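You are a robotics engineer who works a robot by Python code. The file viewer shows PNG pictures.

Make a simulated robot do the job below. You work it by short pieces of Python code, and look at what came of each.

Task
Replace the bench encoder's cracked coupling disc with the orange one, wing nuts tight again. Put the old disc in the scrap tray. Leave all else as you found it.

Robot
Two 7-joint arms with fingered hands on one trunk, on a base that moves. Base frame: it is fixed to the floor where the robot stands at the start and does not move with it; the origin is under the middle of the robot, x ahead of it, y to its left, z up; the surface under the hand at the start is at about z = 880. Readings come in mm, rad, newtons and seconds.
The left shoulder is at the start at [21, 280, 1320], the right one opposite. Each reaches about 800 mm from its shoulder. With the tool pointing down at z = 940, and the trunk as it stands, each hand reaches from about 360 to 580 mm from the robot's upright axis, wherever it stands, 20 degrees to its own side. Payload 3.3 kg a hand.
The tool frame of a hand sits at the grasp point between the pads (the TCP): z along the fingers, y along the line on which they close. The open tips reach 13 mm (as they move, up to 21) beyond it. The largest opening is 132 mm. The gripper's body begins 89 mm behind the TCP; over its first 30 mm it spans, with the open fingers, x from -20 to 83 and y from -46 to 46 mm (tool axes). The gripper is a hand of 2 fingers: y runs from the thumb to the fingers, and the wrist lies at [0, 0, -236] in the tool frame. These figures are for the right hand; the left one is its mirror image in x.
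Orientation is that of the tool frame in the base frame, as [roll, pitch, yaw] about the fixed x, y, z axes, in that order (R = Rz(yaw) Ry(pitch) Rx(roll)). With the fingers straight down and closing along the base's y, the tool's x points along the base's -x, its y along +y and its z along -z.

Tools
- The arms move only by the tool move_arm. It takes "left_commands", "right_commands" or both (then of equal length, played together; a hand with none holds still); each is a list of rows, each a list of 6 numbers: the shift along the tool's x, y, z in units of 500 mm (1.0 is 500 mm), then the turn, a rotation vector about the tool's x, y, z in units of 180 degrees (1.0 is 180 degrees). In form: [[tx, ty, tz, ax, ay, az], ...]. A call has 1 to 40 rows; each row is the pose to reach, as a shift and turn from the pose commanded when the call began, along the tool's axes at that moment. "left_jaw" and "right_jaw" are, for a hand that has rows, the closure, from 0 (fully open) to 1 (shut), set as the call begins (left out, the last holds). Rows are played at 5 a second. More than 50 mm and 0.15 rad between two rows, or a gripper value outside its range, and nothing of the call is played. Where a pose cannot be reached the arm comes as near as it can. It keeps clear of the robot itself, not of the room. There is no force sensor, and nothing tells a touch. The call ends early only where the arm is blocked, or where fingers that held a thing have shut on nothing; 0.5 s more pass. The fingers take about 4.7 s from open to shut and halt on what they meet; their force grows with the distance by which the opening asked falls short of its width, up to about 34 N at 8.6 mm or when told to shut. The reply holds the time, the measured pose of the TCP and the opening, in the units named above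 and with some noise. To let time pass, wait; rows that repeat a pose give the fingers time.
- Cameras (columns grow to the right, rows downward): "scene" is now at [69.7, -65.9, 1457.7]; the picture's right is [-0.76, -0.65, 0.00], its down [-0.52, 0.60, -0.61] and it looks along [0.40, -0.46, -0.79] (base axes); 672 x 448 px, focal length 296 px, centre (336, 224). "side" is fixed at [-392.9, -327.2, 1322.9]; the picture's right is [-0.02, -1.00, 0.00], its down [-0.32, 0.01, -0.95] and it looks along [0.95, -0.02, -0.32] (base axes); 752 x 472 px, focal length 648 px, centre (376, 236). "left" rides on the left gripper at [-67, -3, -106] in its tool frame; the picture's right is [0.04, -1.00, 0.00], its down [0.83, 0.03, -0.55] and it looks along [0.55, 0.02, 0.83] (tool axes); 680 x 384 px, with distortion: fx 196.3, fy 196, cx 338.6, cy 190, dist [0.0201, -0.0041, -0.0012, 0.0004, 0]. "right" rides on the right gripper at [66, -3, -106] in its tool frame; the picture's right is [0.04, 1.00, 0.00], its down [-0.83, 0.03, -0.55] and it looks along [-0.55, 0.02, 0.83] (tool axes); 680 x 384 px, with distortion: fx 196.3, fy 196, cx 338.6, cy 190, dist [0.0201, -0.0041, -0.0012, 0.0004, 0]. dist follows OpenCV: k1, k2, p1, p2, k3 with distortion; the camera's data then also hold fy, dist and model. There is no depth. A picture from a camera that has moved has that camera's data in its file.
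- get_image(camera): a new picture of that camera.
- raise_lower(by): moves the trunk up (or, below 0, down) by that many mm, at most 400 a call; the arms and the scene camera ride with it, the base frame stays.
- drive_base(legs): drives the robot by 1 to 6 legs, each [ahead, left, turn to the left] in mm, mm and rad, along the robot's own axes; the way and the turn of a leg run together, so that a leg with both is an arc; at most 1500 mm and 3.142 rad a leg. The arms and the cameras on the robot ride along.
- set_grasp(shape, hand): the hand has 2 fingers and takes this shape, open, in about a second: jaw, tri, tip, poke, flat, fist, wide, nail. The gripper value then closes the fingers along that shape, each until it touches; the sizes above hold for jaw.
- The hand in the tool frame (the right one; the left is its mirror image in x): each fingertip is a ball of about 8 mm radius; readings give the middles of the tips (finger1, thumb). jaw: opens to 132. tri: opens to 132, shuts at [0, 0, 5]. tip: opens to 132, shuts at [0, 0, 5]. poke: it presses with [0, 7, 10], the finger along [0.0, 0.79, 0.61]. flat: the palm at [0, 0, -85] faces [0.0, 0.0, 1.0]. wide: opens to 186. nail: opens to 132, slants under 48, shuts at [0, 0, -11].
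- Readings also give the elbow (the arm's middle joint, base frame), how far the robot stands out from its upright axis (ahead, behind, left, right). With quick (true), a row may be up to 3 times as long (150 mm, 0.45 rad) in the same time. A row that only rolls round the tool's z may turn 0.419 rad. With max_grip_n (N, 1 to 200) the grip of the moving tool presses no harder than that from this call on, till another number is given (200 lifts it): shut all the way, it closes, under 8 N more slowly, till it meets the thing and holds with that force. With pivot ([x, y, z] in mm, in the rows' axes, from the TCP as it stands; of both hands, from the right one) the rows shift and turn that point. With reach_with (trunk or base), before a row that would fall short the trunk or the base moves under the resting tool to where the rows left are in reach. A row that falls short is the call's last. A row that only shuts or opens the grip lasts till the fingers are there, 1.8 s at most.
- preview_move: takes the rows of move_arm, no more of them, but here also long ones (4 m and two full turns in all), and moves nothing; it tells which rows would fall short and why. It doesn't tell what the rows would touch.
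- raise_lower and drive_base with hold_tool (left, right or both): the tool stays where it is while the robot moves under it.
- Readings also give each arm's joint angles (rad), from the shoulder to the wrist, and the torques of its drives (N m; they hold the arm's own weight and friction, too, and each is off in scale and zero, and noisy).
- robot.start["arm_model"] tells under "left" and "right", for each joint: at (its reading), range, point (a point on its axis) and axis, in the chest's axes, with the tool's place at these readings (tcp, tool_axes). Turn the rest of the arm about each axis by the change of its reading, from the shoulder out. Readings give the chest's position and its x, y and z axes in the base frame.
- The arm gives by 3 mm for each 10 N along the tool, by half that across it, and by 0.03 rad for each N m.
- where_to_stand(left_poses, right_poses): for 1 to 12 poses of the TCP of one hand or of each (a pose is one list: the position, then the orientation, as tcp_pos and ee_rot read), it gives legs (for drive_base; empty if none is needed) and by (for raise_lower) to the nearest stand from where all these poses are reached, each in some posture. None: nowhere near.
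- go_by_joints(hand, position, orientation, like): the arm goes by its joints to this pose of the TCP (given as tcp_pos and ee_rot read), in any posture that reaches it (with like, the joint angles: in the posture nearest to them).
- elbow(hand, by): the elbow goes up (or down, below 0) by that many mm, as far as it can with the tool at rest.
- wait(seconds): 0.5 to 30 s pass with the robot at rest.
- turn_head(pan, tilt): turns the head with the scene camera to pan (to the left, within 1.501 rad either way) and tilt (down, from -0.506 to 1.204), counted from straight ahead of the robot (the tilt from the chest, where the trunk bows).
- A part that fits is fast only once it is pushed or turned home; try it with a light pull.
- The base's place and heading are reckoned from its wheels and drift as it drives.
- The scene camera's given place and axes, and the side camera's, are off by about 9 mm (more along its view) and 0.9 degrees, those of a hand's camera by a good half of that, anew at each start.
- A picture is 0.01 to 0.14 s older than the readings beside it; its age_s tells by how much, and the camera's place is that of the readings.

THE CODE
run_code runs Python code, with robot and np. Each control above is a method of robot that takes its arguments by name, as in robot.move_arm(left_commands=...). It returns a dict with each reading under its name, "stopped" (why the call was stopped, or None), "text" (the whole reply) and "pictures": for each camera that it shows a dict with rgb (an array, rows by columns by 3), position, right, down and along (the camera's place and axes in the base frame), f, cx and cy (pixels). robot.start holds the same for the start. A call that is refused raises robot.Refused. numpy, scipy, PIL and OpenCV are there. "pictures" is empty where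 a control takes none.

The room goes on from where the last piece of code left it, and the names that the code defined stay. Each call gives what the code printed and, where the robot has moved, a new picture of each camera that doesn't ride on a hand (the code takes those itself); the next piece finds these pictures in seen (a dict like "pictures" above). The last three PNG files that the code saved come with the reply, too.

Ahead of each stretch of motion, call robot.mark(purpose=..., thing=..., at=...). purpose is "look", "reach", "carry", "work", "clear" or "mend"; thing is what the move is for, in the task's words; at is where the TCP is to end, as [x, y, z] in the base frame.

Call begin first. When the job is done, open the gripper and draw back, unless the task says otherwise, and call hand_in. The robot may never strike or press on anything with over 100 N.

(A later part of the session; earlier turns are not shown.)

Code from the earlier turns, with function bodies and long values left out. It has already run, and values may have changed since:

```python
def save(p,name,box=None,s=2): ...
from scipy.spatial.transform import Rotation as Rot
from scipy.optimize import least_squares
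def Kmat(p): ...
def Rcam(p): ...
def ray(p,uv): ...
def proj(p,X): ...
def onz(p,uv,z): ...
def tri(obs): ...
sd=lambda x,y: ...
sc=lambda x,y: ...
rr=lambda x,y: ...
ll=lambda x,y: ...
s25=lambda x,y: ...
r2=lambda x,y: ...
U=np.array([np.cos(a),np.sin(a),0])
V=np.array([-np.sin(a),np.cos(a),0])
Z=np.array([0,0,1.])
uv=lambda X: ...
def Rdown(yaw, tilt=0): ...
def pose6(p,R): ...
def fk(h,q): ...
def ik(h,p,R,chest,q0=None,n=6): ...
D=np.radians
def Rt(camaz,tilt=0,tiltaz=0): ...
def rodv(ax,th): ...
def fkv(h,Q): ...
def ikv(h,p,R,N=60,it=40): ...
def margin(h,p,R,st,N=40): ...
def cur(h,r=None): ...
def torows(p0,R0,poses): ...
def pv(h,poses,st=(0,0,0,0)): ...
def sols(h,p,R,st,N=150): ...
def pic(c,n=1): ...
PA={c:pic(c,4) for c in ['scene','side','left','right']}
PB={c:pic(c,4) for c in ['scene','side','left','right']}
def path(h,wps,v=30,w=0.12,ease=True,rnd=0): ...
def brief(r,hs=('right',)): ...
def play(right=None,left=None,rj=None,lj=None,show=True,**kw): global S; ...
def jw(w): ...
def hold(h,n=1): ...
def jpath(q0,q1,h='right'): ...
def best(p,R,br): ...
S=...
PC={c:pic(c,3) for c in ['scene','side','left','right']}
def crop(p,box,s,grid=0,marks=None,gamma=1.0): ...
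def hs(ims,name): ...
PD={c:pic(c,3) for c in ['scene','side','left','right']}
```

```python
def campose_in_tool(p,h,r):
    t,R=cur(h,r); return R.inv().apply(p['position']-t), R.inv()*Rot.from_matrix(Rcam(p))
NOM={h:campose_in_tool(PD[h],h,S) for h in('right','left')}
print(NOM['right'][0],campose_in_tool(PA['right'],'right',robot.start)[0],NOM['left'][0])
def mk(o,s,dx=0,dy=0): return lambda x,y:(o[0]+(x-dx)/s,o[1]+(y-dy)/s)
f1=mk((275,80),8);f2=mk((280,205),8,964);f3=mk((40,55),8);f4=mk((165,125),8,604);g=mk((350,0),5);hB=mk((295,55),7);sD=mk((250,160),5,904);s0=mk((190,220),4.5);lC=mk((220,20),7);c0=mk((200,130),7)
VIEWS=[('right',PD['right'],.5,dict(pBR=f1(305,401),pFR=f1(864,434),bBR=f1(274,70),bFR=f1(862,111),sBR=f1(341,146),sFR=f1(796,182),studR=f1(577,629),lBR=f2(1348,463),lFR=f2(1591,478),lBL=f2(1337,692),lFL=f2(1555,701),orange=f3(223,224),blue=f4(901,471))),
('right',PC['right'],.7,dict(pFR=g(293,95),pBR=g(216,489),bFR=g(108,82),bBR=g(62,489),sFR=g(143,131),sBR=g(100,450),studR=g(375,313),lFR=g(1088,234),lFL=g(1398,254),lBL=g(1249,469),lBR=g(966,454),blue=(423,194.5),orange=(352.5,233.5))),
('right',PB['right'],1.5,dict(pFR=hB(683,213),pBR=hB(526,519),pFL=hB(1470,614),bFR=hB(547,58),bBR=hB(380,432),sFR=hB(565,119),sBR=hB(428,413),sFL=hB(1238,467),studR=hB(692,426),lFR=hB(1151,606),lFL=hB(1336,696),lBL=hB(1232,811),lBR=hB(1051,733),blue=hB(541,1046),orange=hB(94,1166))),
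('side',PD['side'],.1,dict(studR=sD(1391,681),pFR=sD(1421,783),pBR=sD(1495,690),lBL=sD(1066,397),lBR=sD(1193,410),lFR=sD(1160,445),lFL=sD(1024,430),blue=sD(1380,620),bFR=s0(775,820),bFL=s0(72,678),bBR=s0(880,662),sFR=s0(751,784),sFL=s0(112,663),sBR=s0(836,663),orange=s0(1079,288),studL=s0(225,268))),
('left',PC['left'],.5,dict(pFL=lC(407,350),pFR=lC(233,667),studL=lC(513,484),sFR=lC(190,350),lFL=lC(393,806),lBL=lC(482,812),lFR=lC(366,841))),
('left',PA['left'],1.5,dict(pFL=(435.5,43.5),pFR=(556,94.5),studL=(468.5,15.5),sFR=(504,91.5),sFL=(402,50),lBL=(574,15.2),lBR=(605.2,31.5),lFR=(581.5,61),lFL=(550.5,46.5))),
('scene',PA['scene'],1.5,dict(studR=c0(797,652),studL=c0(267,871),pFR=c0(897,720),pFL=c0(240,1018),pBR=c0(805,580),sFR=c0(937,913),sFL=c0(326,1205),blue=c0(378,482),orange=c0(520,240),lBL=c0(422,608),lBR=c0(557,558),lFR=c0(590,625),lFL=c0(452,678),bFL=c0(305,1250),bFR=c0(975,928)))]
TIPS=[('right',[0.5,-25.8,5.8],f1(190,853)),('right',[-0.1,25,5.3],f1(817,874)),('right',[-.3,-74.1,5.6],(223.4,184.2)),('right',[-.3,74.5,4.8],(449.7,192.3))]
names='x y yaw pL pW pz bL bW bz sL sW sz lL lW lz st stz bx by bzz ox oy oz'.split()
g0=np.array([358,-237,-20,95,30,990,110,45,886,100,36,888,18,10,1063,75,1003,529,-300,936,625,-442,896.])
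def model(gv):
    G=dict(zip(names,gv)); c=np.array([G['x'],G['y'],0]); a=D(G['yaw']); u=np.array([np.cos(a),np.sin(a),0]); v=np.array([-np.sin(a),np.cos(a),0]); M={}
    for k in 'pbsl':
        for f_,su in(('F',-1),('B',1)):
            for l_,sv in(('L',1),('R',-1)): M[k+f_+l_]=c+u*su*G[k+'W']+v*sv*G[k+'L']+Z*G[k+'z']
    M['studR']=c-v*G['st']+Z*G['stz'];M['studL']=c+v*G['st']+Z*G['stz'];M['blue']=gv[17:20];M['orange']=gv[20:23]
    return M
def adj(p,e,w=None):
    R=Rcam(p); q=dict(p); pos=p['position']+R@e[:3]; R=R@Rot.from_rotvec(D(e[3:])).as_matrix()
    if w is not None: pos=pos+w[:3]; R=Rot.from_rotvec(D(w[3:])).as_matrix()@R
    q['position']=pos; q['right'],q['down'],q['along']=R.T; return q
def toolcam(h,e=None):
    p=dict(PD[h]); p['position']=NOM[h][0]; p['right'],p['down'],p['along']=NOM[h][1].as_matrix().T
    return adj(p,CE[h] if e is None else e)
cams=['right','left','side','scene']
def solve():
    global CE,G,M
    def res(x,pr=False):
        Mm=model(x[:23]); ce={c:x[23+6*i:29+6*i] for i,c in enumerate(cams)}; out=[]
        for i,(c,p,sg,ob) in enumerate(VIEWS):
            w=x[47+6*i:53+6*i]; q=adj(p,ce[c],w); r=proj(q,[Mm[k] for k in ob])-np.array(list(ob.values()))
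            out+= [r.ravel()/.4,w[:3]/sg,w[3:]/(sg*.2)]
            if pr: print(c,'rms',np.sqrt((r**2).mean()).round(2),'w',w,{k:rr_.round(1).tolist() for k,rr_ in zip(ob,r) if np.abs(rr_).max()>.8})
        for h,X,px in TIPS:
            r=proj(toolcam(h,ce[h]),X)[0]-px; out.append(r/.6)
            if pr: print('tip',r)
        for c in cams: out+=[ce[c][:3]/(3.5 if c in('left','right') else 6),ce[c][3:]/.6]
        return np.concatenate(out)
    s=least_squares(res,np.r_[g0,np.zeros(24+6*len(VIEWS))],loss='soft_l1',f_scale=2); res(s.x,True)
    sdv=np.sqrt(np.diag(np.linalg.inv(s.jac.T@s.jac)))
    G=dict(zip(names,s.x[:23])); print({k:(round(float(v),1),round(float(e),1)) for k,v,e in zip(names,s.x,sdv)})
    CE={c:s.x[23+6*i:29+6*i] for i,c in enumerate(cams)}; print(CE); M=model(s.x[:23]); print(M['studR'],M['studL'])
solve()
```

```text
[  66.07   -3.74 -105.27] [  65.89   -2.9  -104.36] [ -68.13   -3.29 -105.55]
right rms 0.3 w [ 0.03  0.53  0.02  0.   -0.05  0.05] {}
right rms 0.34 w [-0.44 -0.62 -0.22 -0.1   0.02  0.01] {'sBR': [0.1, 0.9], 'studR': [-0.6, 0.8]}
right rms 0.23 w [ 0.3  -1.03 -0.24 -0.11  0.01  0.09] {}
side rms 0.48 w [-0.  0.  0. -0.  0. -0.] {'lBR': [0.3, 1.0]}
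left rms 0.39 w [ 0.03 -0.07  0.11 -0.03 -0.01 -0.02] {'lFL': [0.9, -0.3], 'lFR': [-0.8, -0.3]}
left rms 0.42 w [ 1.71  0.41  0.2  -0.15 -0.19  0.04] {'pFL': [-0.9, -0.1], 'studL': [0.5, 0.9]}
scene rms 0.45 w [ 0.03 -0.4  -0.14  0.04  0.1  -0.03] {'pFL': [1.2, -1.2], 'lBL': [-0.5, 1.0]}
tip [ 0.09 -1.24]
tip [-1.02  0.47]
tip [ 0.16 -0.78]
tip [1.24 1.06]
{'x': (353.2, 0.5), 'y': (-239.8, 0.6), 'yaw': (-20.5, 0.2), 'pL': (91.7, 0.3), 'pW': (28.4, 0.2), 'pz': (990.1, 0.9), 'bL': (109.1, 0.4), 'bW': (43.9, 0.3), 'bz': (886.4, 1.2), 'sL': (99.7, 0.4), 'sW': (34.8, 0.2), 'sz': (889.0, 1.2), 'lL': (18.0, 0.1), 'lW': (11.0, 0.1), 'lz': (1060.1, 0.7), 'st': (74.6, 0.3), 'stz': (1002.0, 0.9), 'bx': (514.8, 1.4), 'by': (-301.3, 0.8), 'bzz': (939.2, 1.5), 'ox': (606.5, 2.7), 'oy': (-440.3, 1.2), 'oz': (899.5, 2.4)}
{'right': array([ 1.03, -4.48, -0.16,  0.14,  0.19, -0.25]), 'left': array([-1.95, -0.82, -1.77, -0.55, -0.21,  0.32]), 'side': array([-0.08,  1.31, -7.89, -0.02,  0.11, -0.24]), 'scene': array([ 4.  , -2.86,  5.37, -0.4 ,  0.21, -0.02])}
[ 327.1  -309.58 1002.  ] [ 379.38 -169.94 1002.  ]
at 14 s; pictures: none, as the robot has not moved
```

```python
NOM['right']=(np.array([66,-3,-105.7]),Rot.from_matrix(Rcam(dict(right=[.041,.9992,0],down=[-.8317,.0341,-.5542],along=[-.5537,.0227,.8324]))))
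NOM['left']=(np.array([-66.8,-3,-105.7]),Rot.from_matrix(Rcam(dict(right=[.041,-.9992,0],down=[.8317,.0341,-.5542],along=[.5537,.0227,.8324]))))
solve()
cal=lambda p,c: adj(p,CE[c])
d_,c_,b_,s_=cal(PD['right'],'right'),cal(PC['right'],'right'),cal(PB['right'],'right'),cal(PD['side'],'side')
def setuv():
    global U,V,C0
    a=D(G['yaw']); U=np.array([np.cos(a),np.sin(a),0]); V=np.array([-np.sin(a),np.cos(a),0]); C0=np.array([G['x'],G['y'],0])
setuv()
uv=lambda X: np.array([(X-C0)@U,(X-C0)@V,X[2]])
W=lambda u,v,z: C0+u*U+v*V+z*Z
X,e=tri([(d_,f1(563,834)),(c_,g(513,326)),(hB and b_,hB(801,488))]);print('wing in',uv(X),e)
def onu(p,px,u=0):
    o,v=ray(p,px); return uv(o+v*(u-(o-C0)@U)/(v@U))
for nm,px in dict(wtopout=(1316,637),wtopin=(1342,640),wlow=(1316,672),w2topout=(1469,653),w2topin=(1443,650),w2low=(1469,690),hubL=(1360,715),hubR=(1425,720),capL=(992,500),capR=(1227,500),discL=(1063,850),discR=(1188,850)).items(): print(nm,onu(s_,sD(*px)))
for nm,px,u in [('cap low',(1110,615),-25),('disc top',(1125,833),-13),('slot bottom',(1100,848),-14),('slotL',(1087,840),-13.6),('slotR',(1115,840),-13.6),('hub top',(1125,783),-13)]: print(nm,onu(s_,sD(*px),u))
for nm,px,u in [('disc bottom',(470,543),-13),('hub bottom',(470,592),-13),('knob top',(475,642),-23)]: print(nm,onu(s_,s0(*px),u))
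oc=[onz(d_,f3(*q),G['oz']) for q in [(268,150),(105,225),(178,294),(342,226)]]
print(oc,[np.degrees(np.arctan2(*(b-a_)[[1,0]])) for a_,b in((oc[0],oc[1]),(oc[3],oc[2]))],np.linalg.norm(oc[0]-oc[2]),np.linalg.norm(oc[0]-oc[3]))
hs([crop(PD['side'],(265,280,375,385),11,10,gamma=.7)],'a.png')
```

```text
right rms 0.3 w [-0.29  0.45  0.01 -0.   -0.02  0.06] {}
right rms 0.34 w [ 0.07 -0.53 -0.21 -0.08 -0.03  0.  ] {'sBR': [0.1, 0.9], 'studR': [-0.6, 0.8]}
right rms 0.23 w [ 0.61 -0.86 -0.16 -0.07 -0.02  0.1 ] {}
side rms 0.48 w [-0.  0.  0. -0.  0. -0.] {'lBR': [0.3, 1.0]}
left rms 0.39 w [ 0.04 -0.07  0.11 -0.03 -0.01 -0.02] {'lFL': [0.9, -0.3], 'lFR': [-0.8, -0.3]}
left rms 0.42 w [ 1.85  0.48  0.17 -0.14 -0.2   0.03] {'pFL': [-0.9, -0.1], 'studL': [0.5, 0.9]}
scene rms 0.45 w [ 0.04 -0.41 -0.14  0.04  0.1  -0.03] {'pFL': [1.2, -1.2], 'lBL': [-0.5, 1.0]}
tip [-0.04 -1.2 ]
tip [-1.16  0.34]
tip [ 0.02 -0.56]
tip [1.07 0.76]
{'x': (353.6, 0.5), 'y': (-240.2, 0.6), 'yaw': (-20.5, 0.2), 'pL': (91.8, 0.3), 'pW': (28.4, 0.2), 'pz': (989.4, 0.9), 'bL': (109.2, 0.4), 'bW': (43.9, 0.3), 'bz': (885.6, 1.2), 'sL': (99.8, 0.4), 'sW': (34.8, 0.2), 'sz': (888.3, 1.2), 'lL': (18.0, 0.1), 'lW': (11.0, 0.1), 'lz': (1059.6, 0.7), 'st': (74.6, 0.3), 'stz': (1001.4, 0.9), 'bx': (515.4, 1.4), 'by': (-301.9, 0.8), 'bzz': (938.4, 1.5), 'ox': (607.2, 2.7), 'oy': (-441.1, 1.2), 'oz': (898.6, 2.4)}
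{'right': array([ 0.31, -4.86,  0.11,  0.16,  0.14, -0.24]), 'left': array([-1.61, -1.22, -1.66, -0.55, -0.22,  0.33]), 'side': array([ 0.04,  1.57, -8.2 , -0.03,  0.14, -0.23]), 'scene': array([ 4.05, -2.91,  5.62, -0.4 ,  0.22, -0.  ])}
[ 327.42 -310.08 1001.38] [ 379.8  -170.33 1001.38]
wing in [  -0.08  -50.03 1001.55] [0.19 0.27 0.3 ]
wtopout [  -0.    -54.27 1009.74]
wtopin [  -0.    -61.18 1009.95]
wlow [  -0.    -54.1  1000.36]
w2topout [  -0.    -94.37 1011.39]
w2topin [   0.    -87.65 1011.19]
w2low [  -0.    -94.35 1001.64]
hubL [  0.   -65.67 990.56]
hubR [  0.   -82.85 991.89]
capL [   0.     33.66 1034.33]
capR [   0.    -31.28 1042.74]
discL [ -0.    18.19 939.25]
discR [  0.   -17.65 945.4 ]
cap low [ -25.    -11.   1019.26]
disc top [-13.    -6.58 954.45]
slot bottom [-14.     0.11 949.58]
slotL [-13.6    3.9  950.99]
slotR [-13.6   -4.   952.34]
hub top [-13.    -7.13 968.42]
disc bottom [-13.    -6.14 934.58]
hub bottom [-13.    -5.53 918.94]
knob top [-23.   -11.61 909.42]
[array([ 592.8 , -446.45,  898.63]), array([ 623.27, -446.4 ,  898.63]), array([ 622.47, -437.18,  898.63]), array([ 592.13, -436.8 ,  898.63])] [np.float64(0.07947696760674243), np.float64(-0.7113234784038087)] 31.078765976001357 9.668136504823543
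at 14 s; pictures: a.png
```

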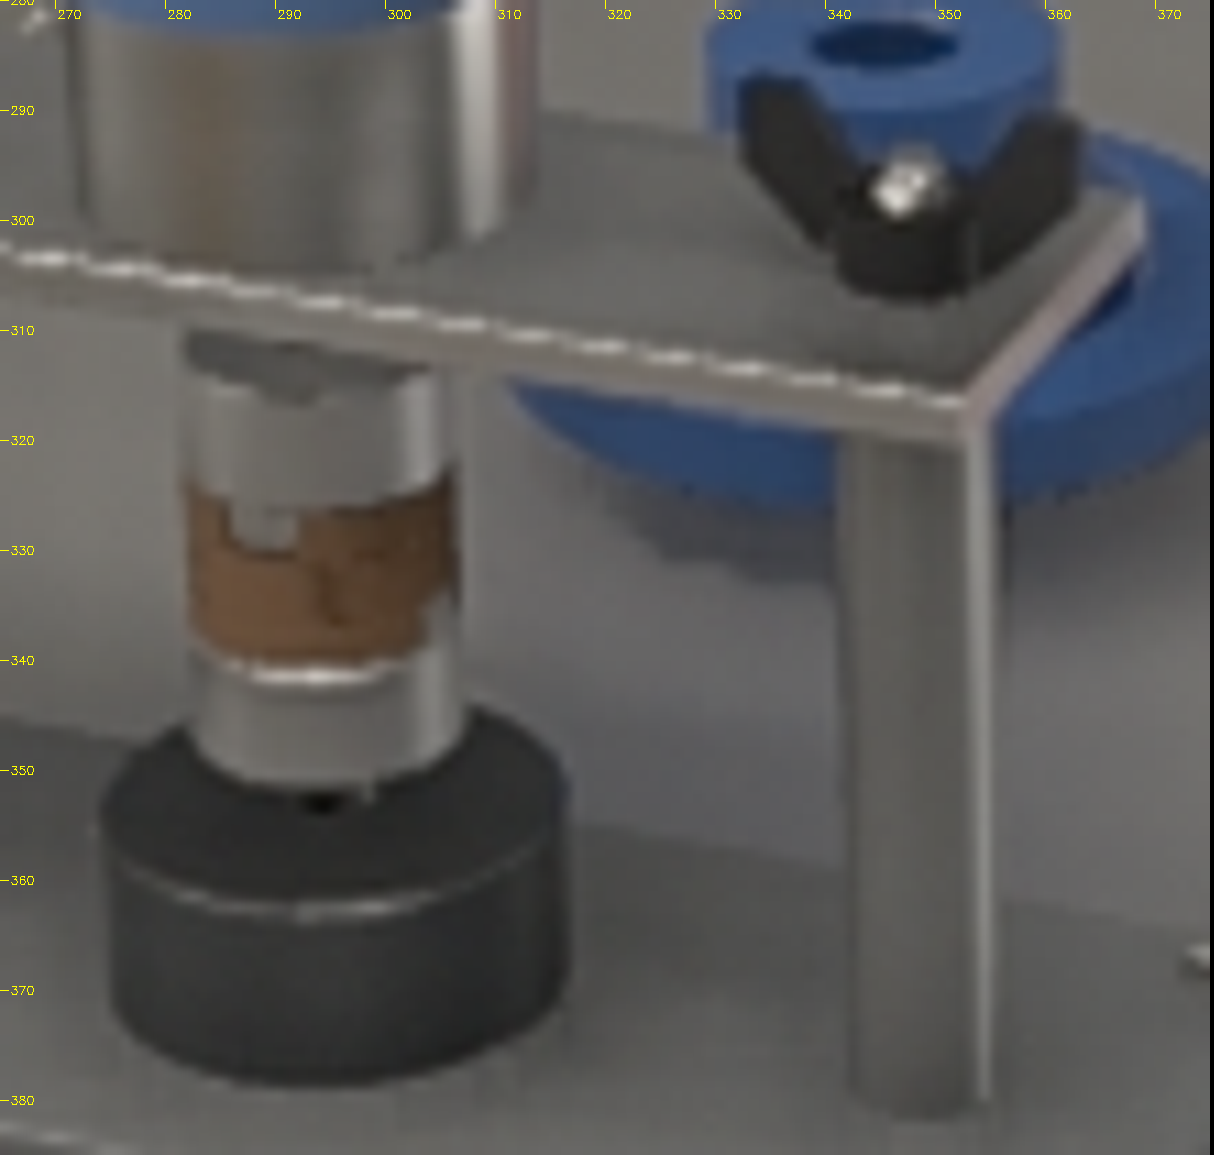

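```python
YAW=G['yaw']; RN=Rt(YAW+270)
STUD={'R':M['studR'].copy(),'L':M['studL'].copy()}
def tip_pose(side,ang,z,r=20,off=(0,29.2,5.3)):
    c=STUD[side]; t=np.array([c[0],c[1],z])+r*(np.cos(D(ang))*U+np.sin(D(ang))*V)
    return (t-RN.apply(off),RN)
def snap(n=2): return {c:pic(c,n) for c in ['scene','side','left','right']}
def around(p,c,X,hw,hh,s,gamma=.7,marks=None):
    q=cal(p,c); x,y=proj(q,X)[0].round().astype(int)
    return crop(p,(x-hw,y-hh,x+hw,y+hh),s,10,None if marks is None else proj(q,marks),gamma)
def view(X,name='a.png',marks=None,Pn=None):
    Pn=Pn or snap()
    hs([around(Pn['right'],'right',X,65,60,7,marks=marks),np.vstack([around(Pn['side'],'side',X,45,30,7,marks=marks),around(Pn['scene'],'scene',X,45,30,7,marks=marks)])],name); return Pn
robot.mark(purpose='reach',thing='right wing nut',at=tip_pose('R',218,1005)[0].tolist())
play(right=path('right',[tip_pose('R',218,1022,21),tip_pose('R',218,1005,21)],v=10,rnd=1),rj=jw(44))
PE=view(STUD['R'],marks=[M['studR'],M['pFR'],M['pBR'],M['bFR'],M['bBR']])
```

```text
t=15.7 right p=[ 334.4 -325.7 1010.7] dp=[-0.33  0.92  0.4 ] drot(deg)=[0.05 0.14 0.02] w=44.1 tips=[[0.2, 30.3, 5.2], [0.2, -30.1, 5.8]]
   q=[2.054, 0.929, -2.236, 2.335, -1.183, 0.019, 0.103] tq=[8.56, -2.48, 4.15, -1.02, 0.12, -0.13, -0.06] chest z=1319.0 stop=None
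at 16 s; pictures: scene, side, a.png
```

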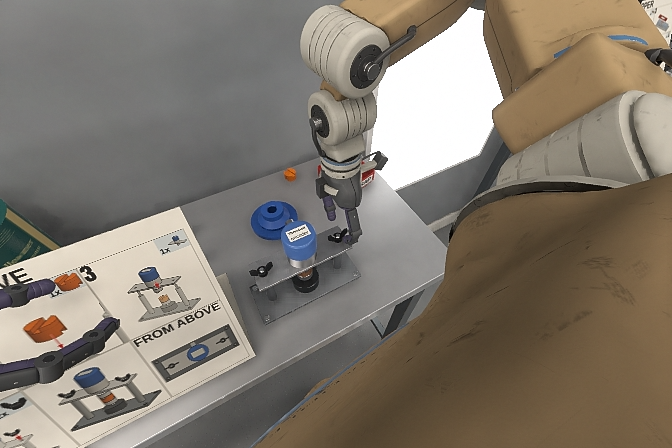

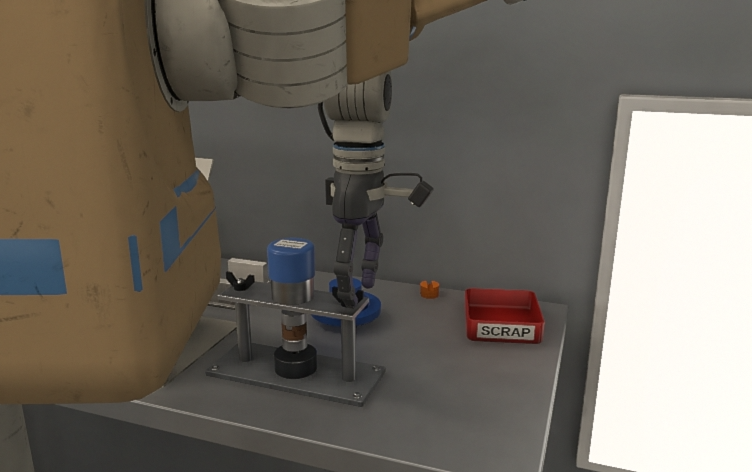

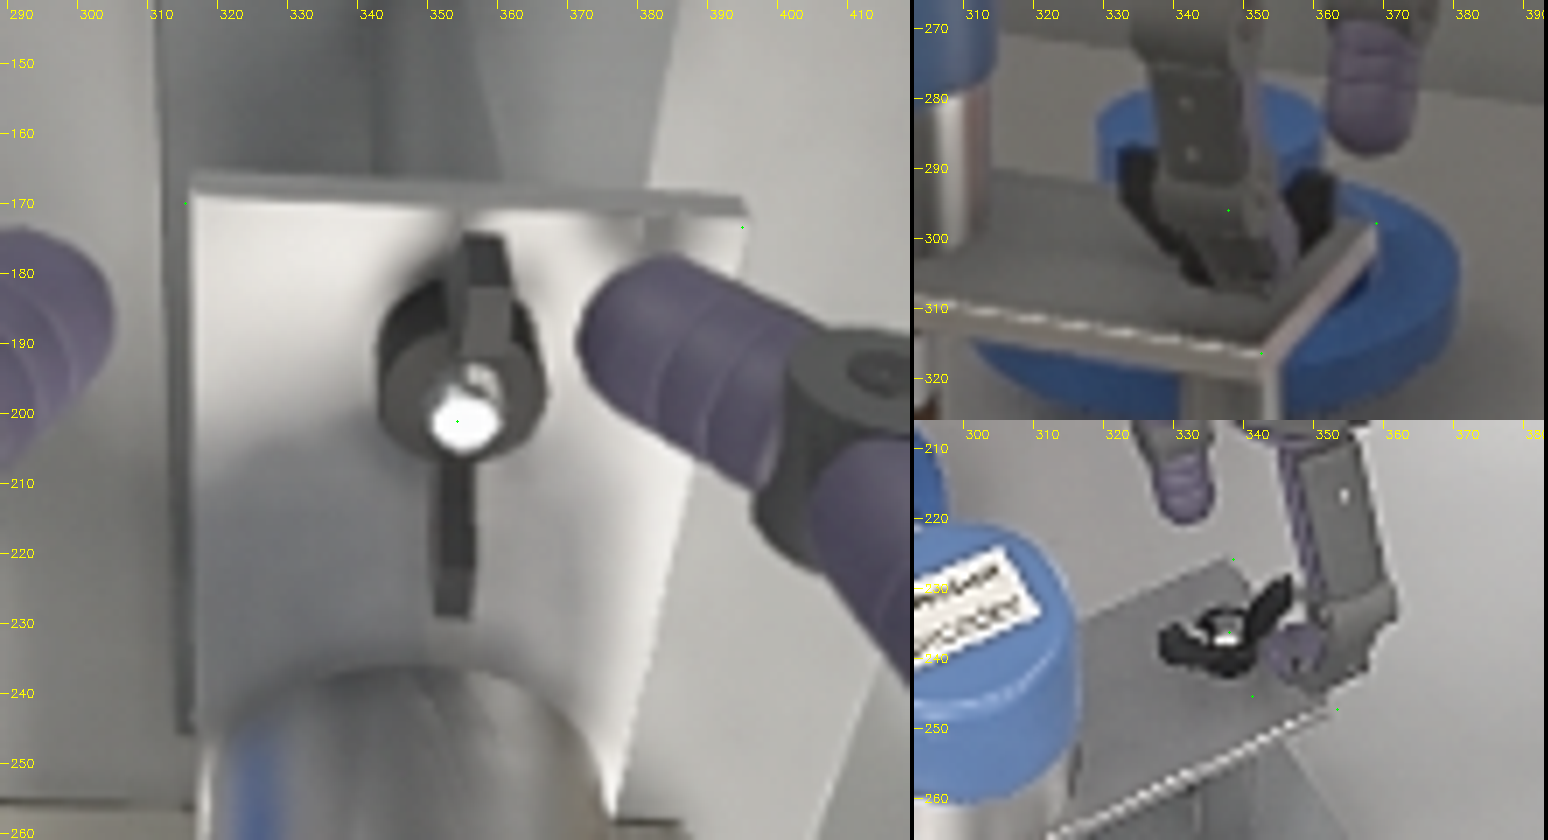

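```python
OFF=np.array([-.2,.7,.5])
def tip_pose(side,ang,z,r=19.5,off=(0.2,30.2,5.3)):
    c=STUD[side]; t=np.array([c[0],c[1],z])+r*(np.cos(D(ang))*U+np.sin(D(ang))*V)
    return (t-RN.apply(off)-OFF,RN)
STUD['R']=STUD['R']-0.5*U
robot.mark(purpose='work',thing='right wing nut',at=tip_pose('R',268,1005)[0].tolist())
play(right=[tip_pose('R',a_,1005) for a_ in (228,238,246,254,261,268)])
PF=view(STUD['R'])
```

```text
t=17.4 right p=[ 347.6 -338.3 1008.3] dp=[-0.43  0.72 -1.5 ] drot(deg)=[0.05 0.14 0.02] w=46.0 tips=[[-0.9, 32.2, 4.8], [0.2, -30.1, 5.8]]
   q=[2.053, 0.953, -2.243, 2.264, -1.19, 0.038, 0.014] tq=[9.4, -3.35, 4.71, -1.46, -0.01, -0.68, -0.03] chest z=1319.0 stop=None
at 18 s; pictures: scene, side, a.png
```

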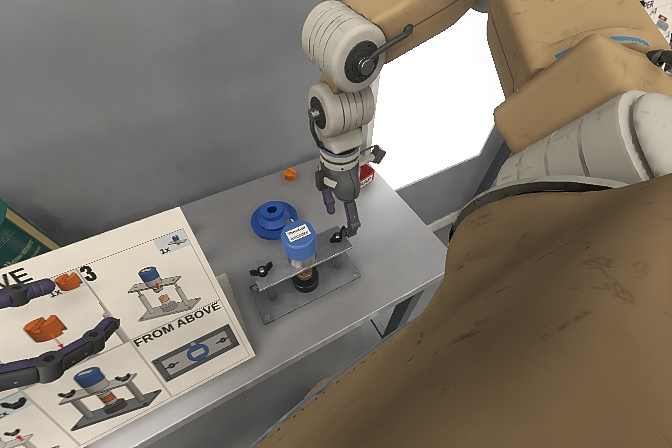

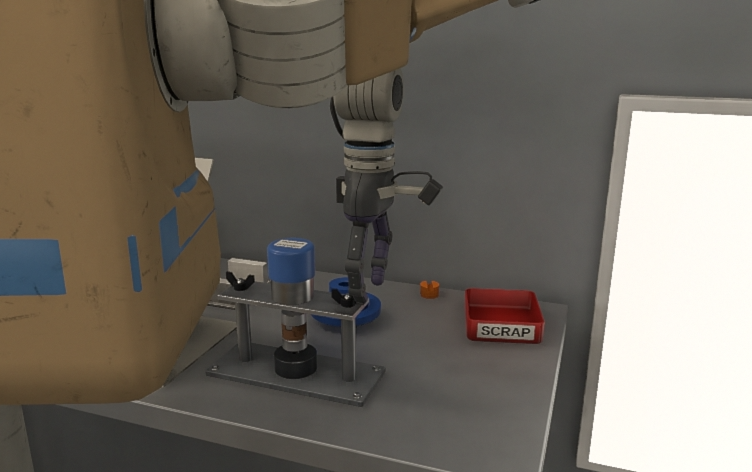

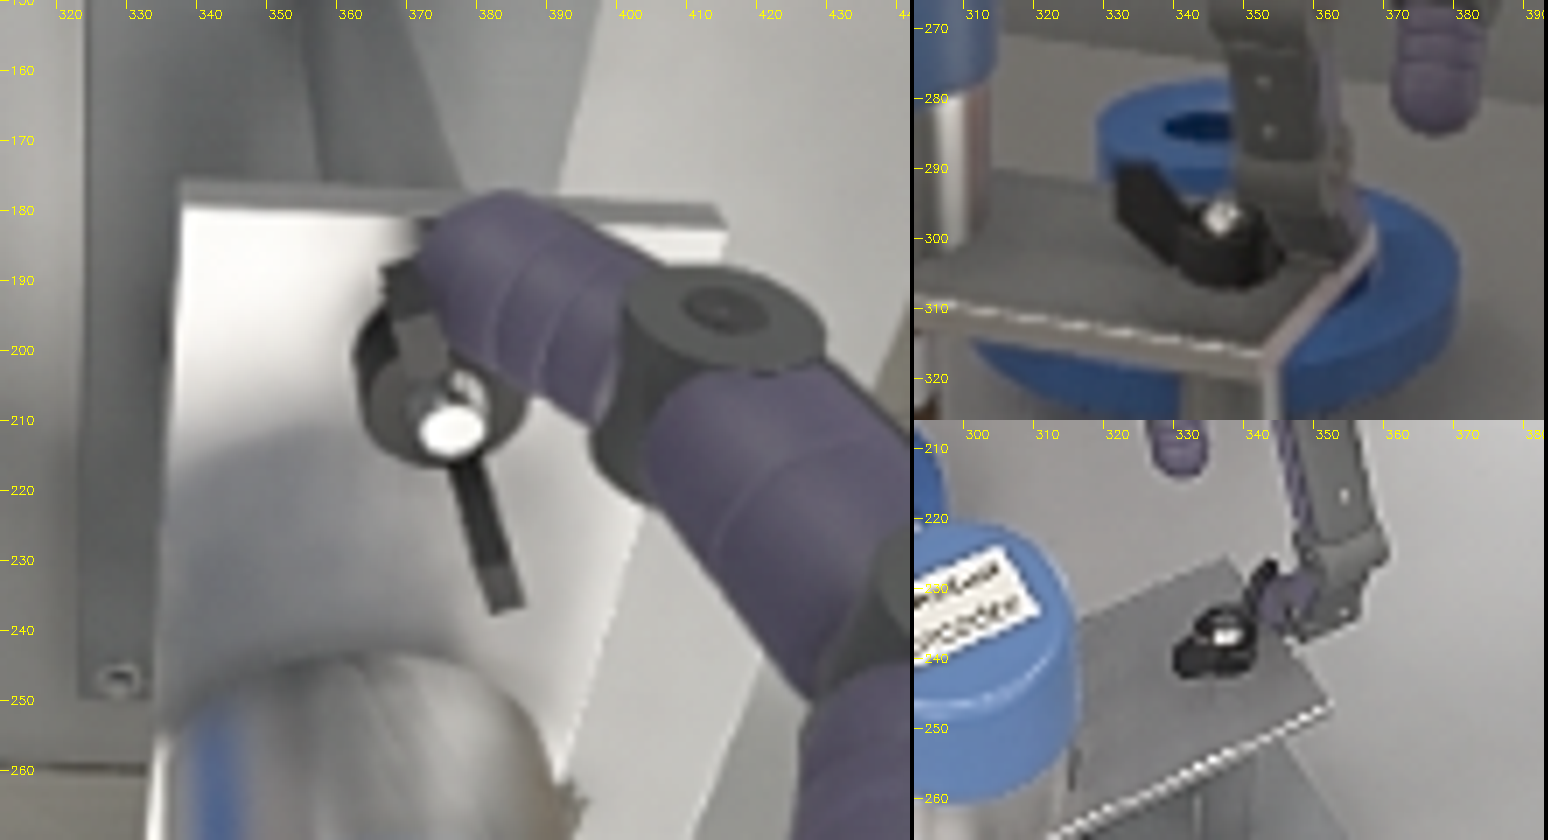

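```python
def spin(side,a0,a1,z0,z1=None,step=20,r=19.5):
    z1=z0 if z1 is None else z1; n=int(np.ceil(abs(a1-a0)/step))
    return [tip_pose(side,a0+(a1-a0)*k/n,z0+(z1-z0)*k/n,r) for k in range(1,n+1)]
robot.mark(purpose='work',thing='right wing nut',at=tip_pose('R',600,1006)[0].tolist())
play(right=spin('R',268,600,1005,1006,18,20))
PG=view(STUD['R'])
```

```text
t=22.2 right p=[ 339.4 -333.3 1011.7] dp=[-0.66  0.42  0.9 ] drot(deg)=[0.05 0.14 0.02] w=45.2 tips=[[0.1, 31.1, 6.4], [0.2, -30.1, 5.8]]
   q=[2.061, 0.951, -2.236, 2.307, -1.197, 0.035, 0.058] tq=[8.78, -3.6, 4.49, -1.28, -0.29, -0.49, -0.02] chest z=1318.6 stop=None
at 22 s; pictures: scene, side, a.png
```

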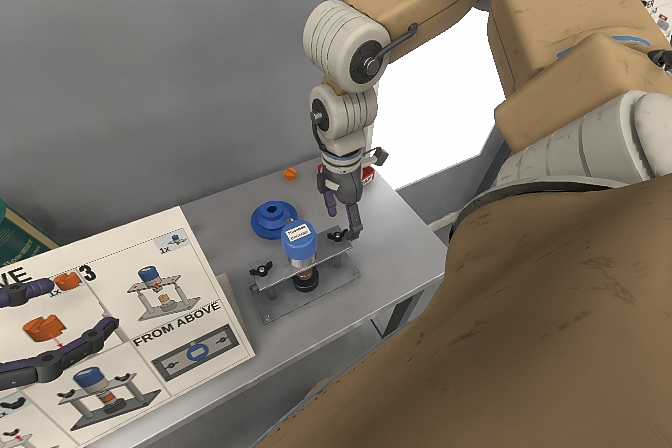

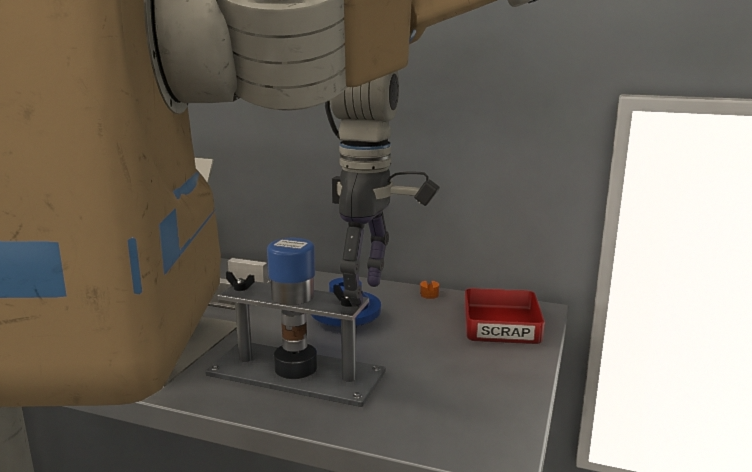

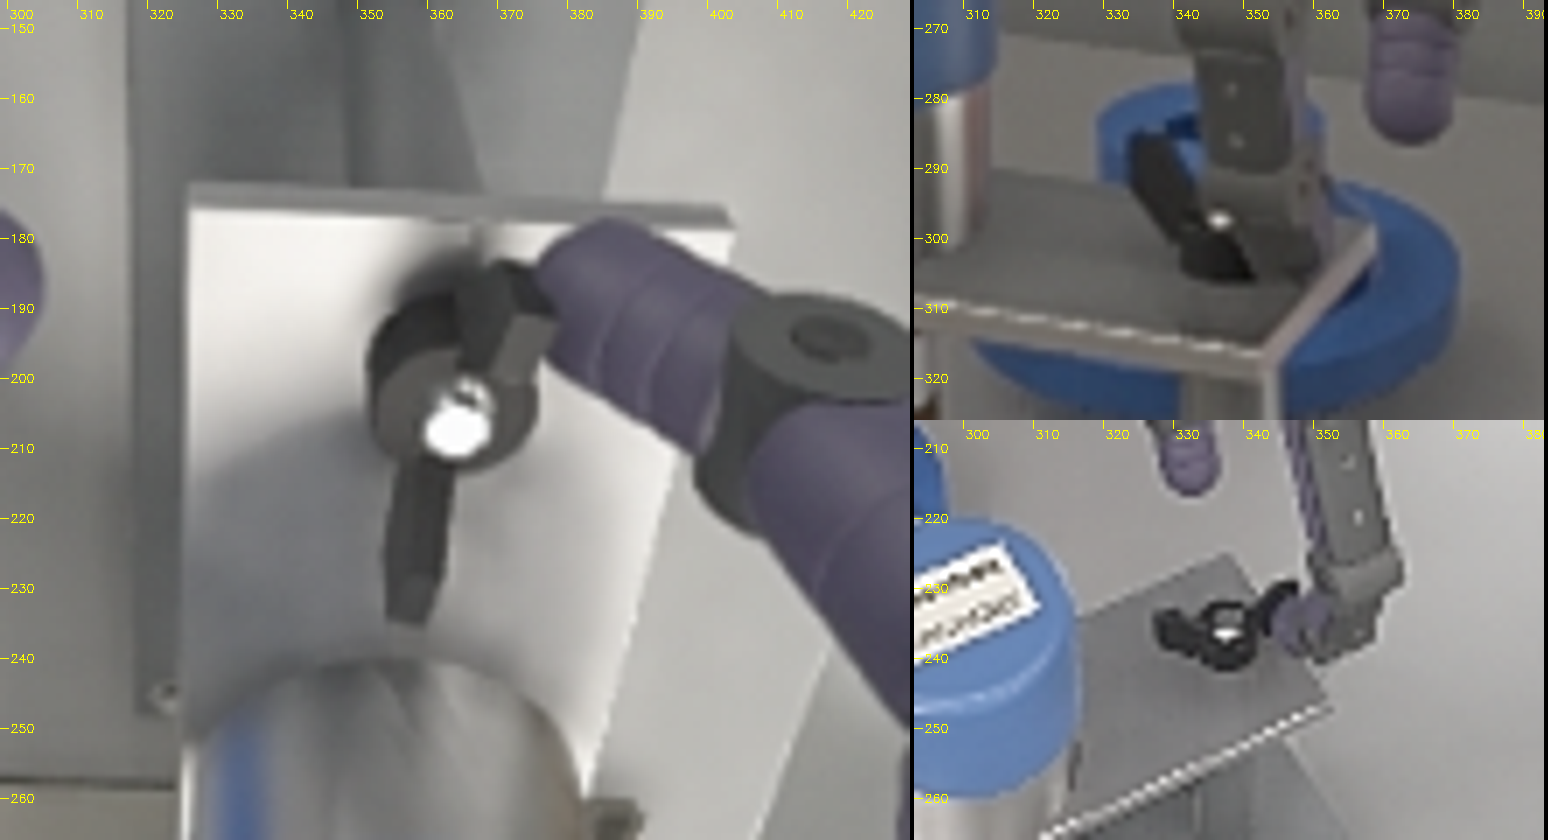

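```python
robot.mark(purpose='work',thing='right wing nut',at=tip_pose('R',1320,1007.5)[0].tolist())
play(right=spin('R',600,1320,1005.5,1007.5,24,20))
PH=view(STUD['R'])
hs([crop(p['side'],(325,275,370,315),12,10,gamma=.6) for p in (PD,PG,PH)],'b.png')
```

```text
t=28.9 right p=[ 339.4 -333.9 1011.9] dp=[-0.66 -0.18 -0.4 ] drot(deg)=[0.05 0.14 0.02] w=46.8 tips=[[0.4, 32.6, 5.6], [0.2, -30.1, 5.8]]
   q=[2.053, 0.958, -2.211, 2.309, -1.215, 0.038, 0.058] tq=[9.5, -3.59, 4.7, -1.64, -0.31, -0.37, -0.13] chest z=1318.4 stop=None
at 30 s; pictures: scene, side, a.png, b.png
```

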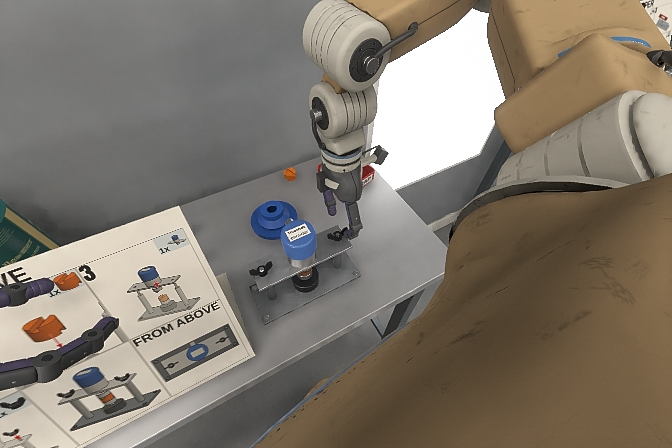

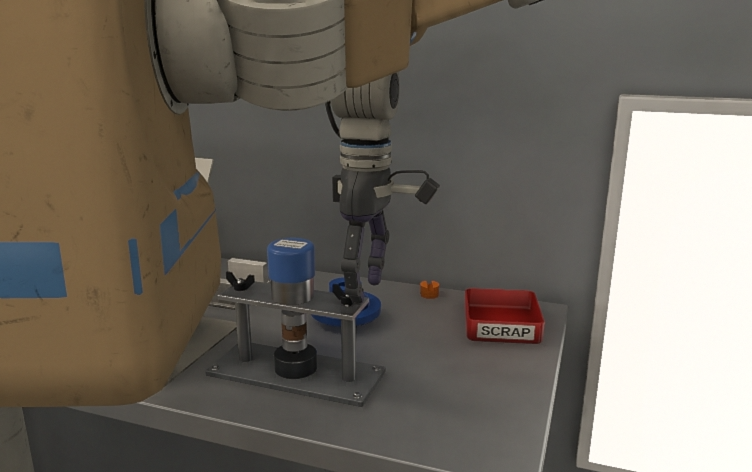

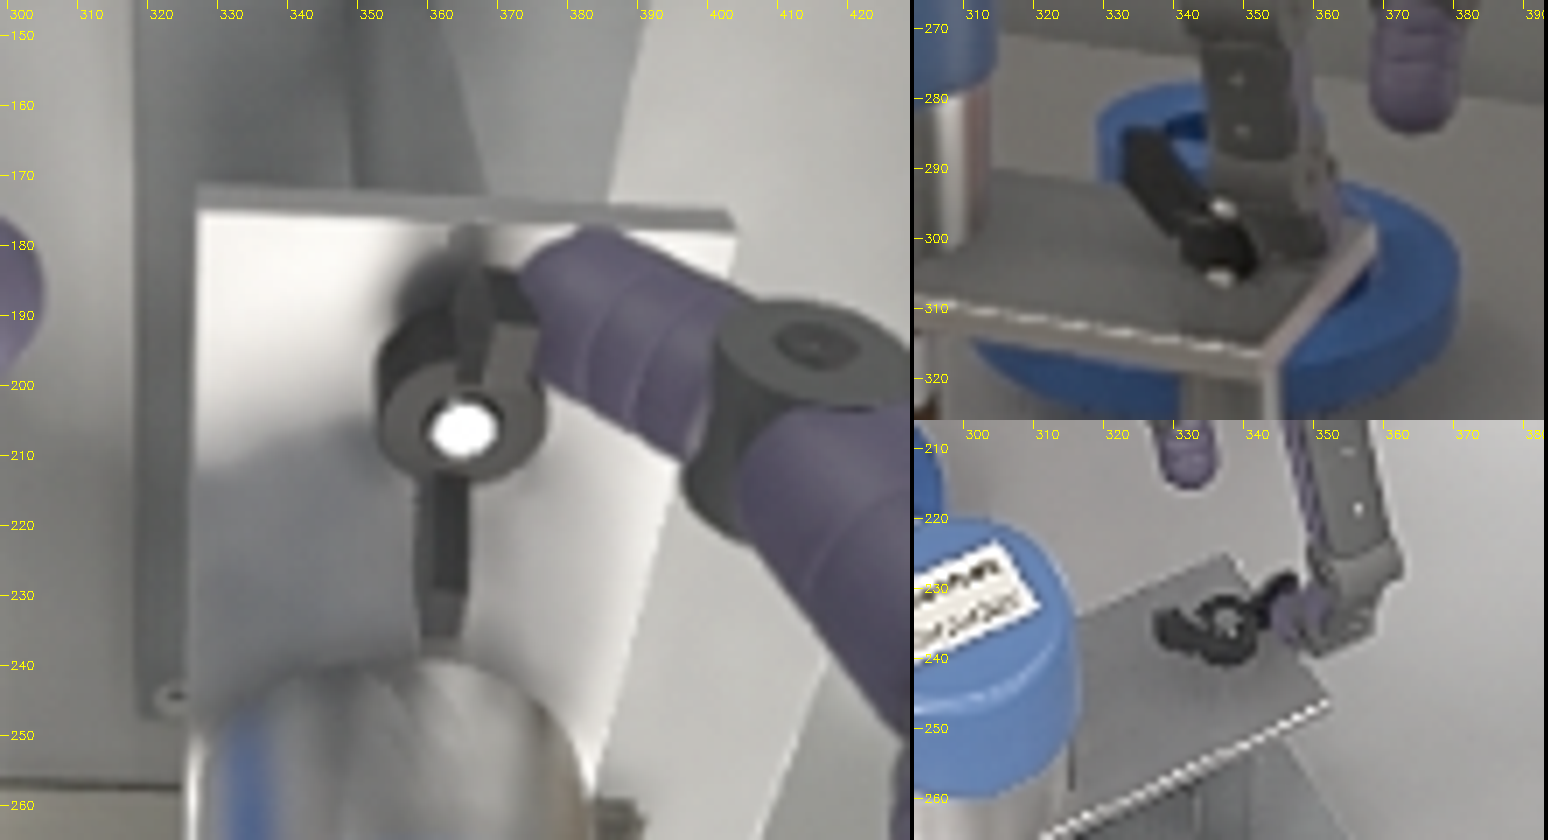

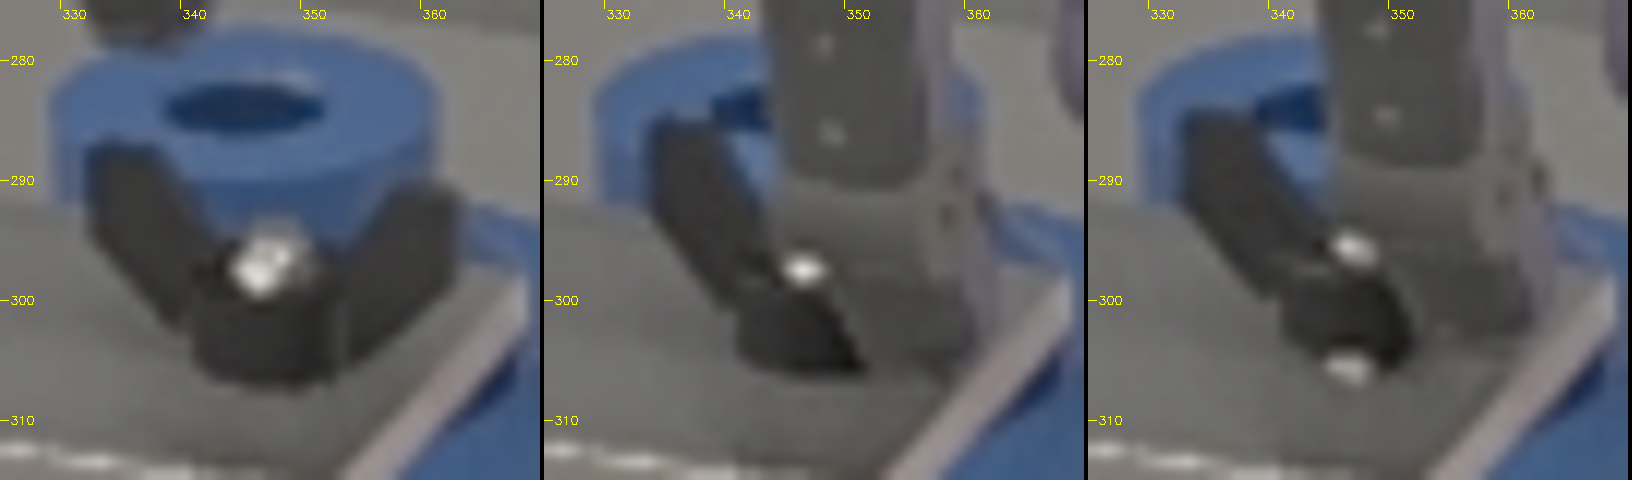

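```python
robot.mark(purpose='work',thing='right wing nut',at=tip_pose('R',2400,1010.5)[0].tolist())
play(right=spin('R',1320,2400,1007.5,1010.5,27,19.5))
PI=view(STUD['R'])
hs([crop(p['side'],(325,275,370,315),12,10,gamma=.6) for p in (PD,PH,PI)],'b.png')
```

```text
t=38.1 right p=[ 339.5 -332.9 1015.3] dp=[-0.95  0.5   0.  ] drot(deg)=[0.05 0.14 0.14] w=43.6 tips=[[-0.1, 30.1, 4.8], [0.2, -30.1, 5.8]]
   q=[2.049, 0.963, -2.194, 2.309, -1.229, 0.047, 0.058] tq=[8.88, -3.62, 4.75, -0.58, 0.01, -0.12, -0.01] chest z=1318.1 stop=None
at 38 s; pictures: scene, side, a.png, b.png
```

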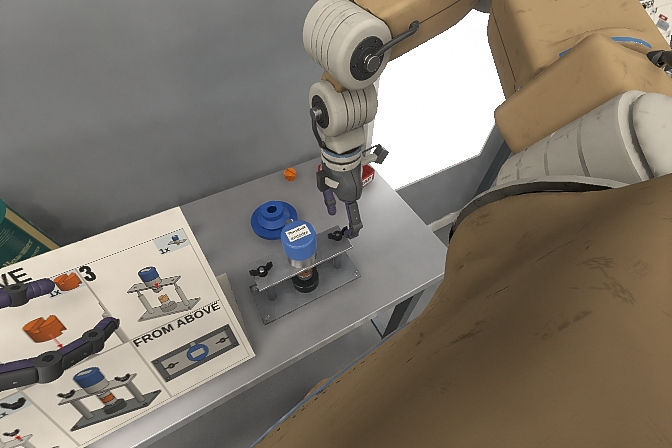

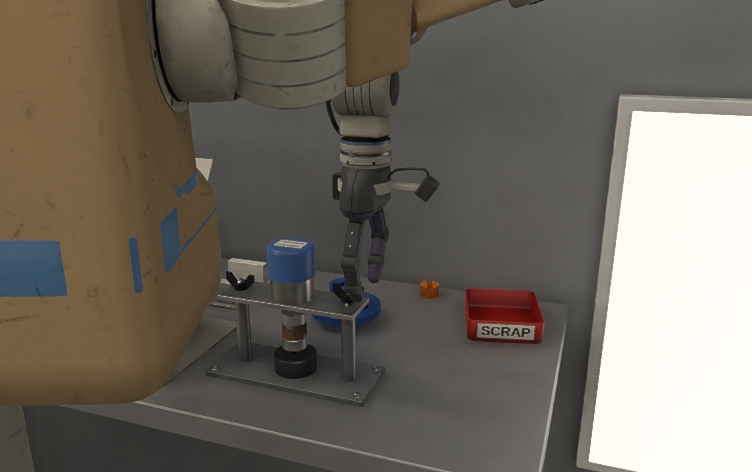

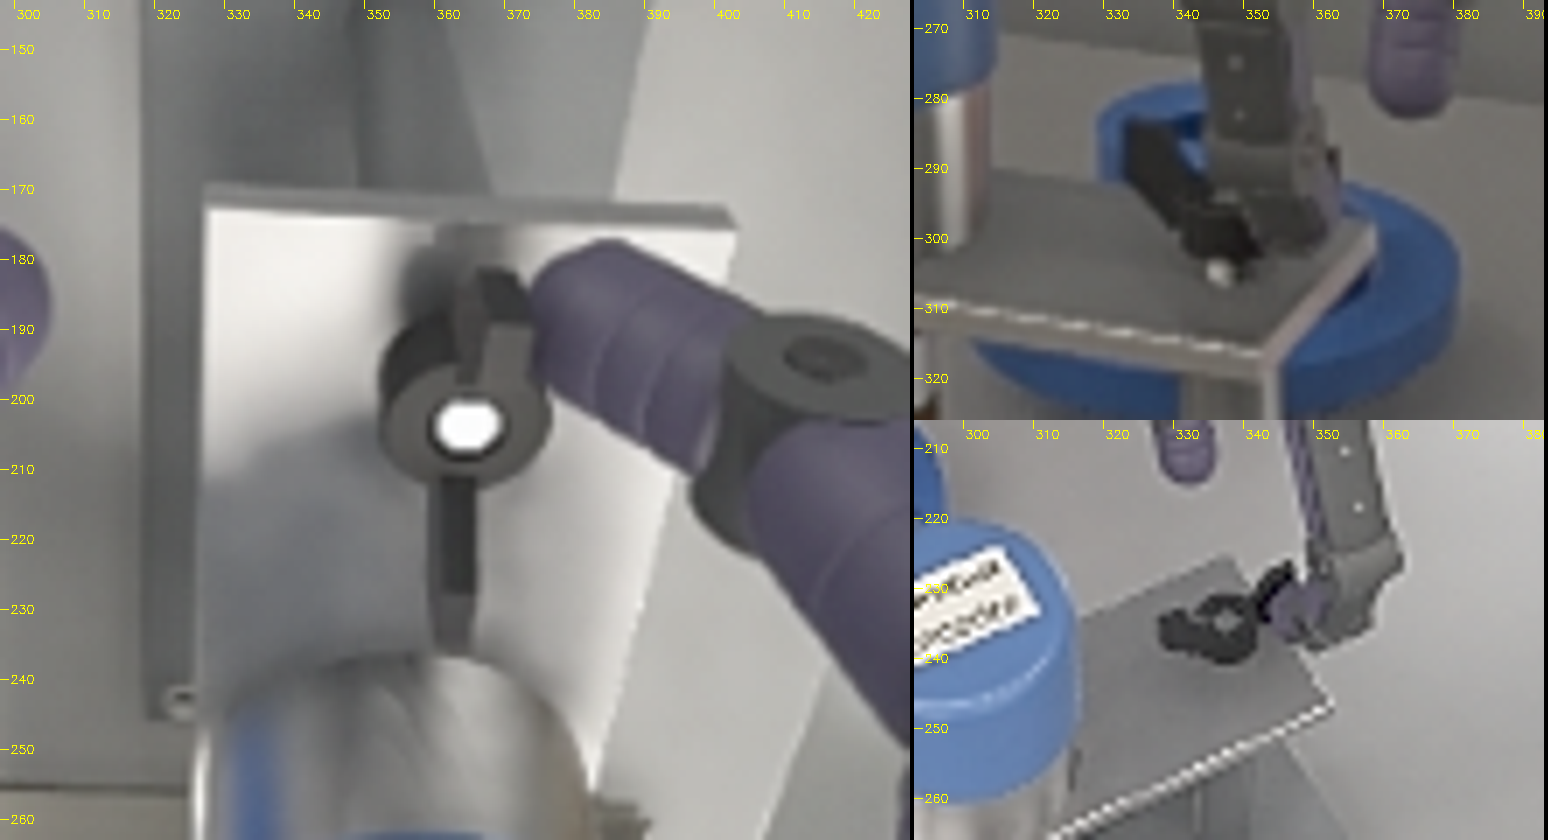

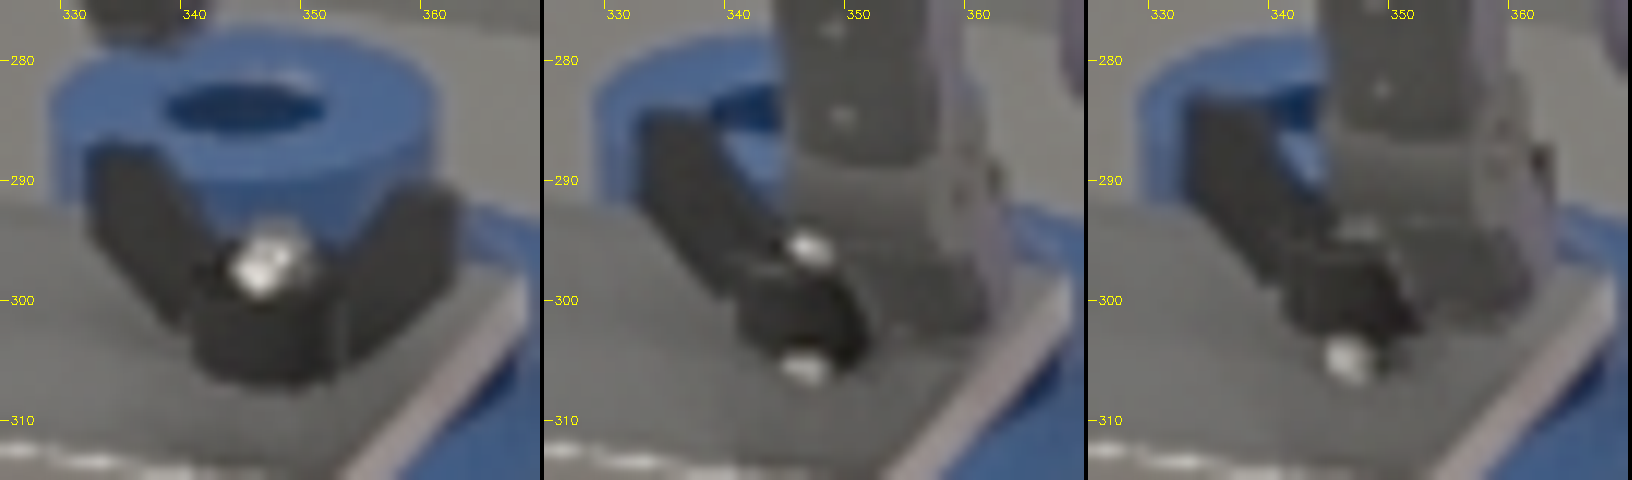

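```python
def at(side,u,v,z,yaw=0): 
    c=STUD[side]; return (np.array([c[0],c[1],z])+u*U+v*V-OFF,Rt(YAW+270+yaw))
robot.mark(purpose='work',thing='right wing nut',at=tip_pose('R',332,1010)[0].tolist())
play(right=[tip_pose('R',a_,1010) for a_ in (258,280,300,316,327,332)],show=False)
robot.mark(purpose='reach',thing='right wing nut',at=at('R',0,0,1016)[0].tolist())
play(right=path('right',[at('R',42,-16,1016),at('R',0,-16,1016),at('R',0,0,1016)],v=12,rnd=.4),rj=jw(52))
PJ=view(STUD['R'],marks=[M['pFR'],M['pBR'],STUD['R']])
```

```text
t=41.4 right p=[ 326.2 -309.  1015.6] dp=[-0.96  1.6   0.1 ] drot(deg)=[-0.04  0.05  0.02] w=51.8 tips=[[0.2, 33.5, 5.4], [-0.1, -34.3, 5.4]]
   q=[2.037, 0.894, -2.171, 2.389, -1.21, 0.026, 0.201] tq=[9.06, -3.07, 4.65, -0.21, 0.09, -0.07, -0.01] chest z=1318.0 stop=None
at 41 s; pictures: scene, side, a.png
```

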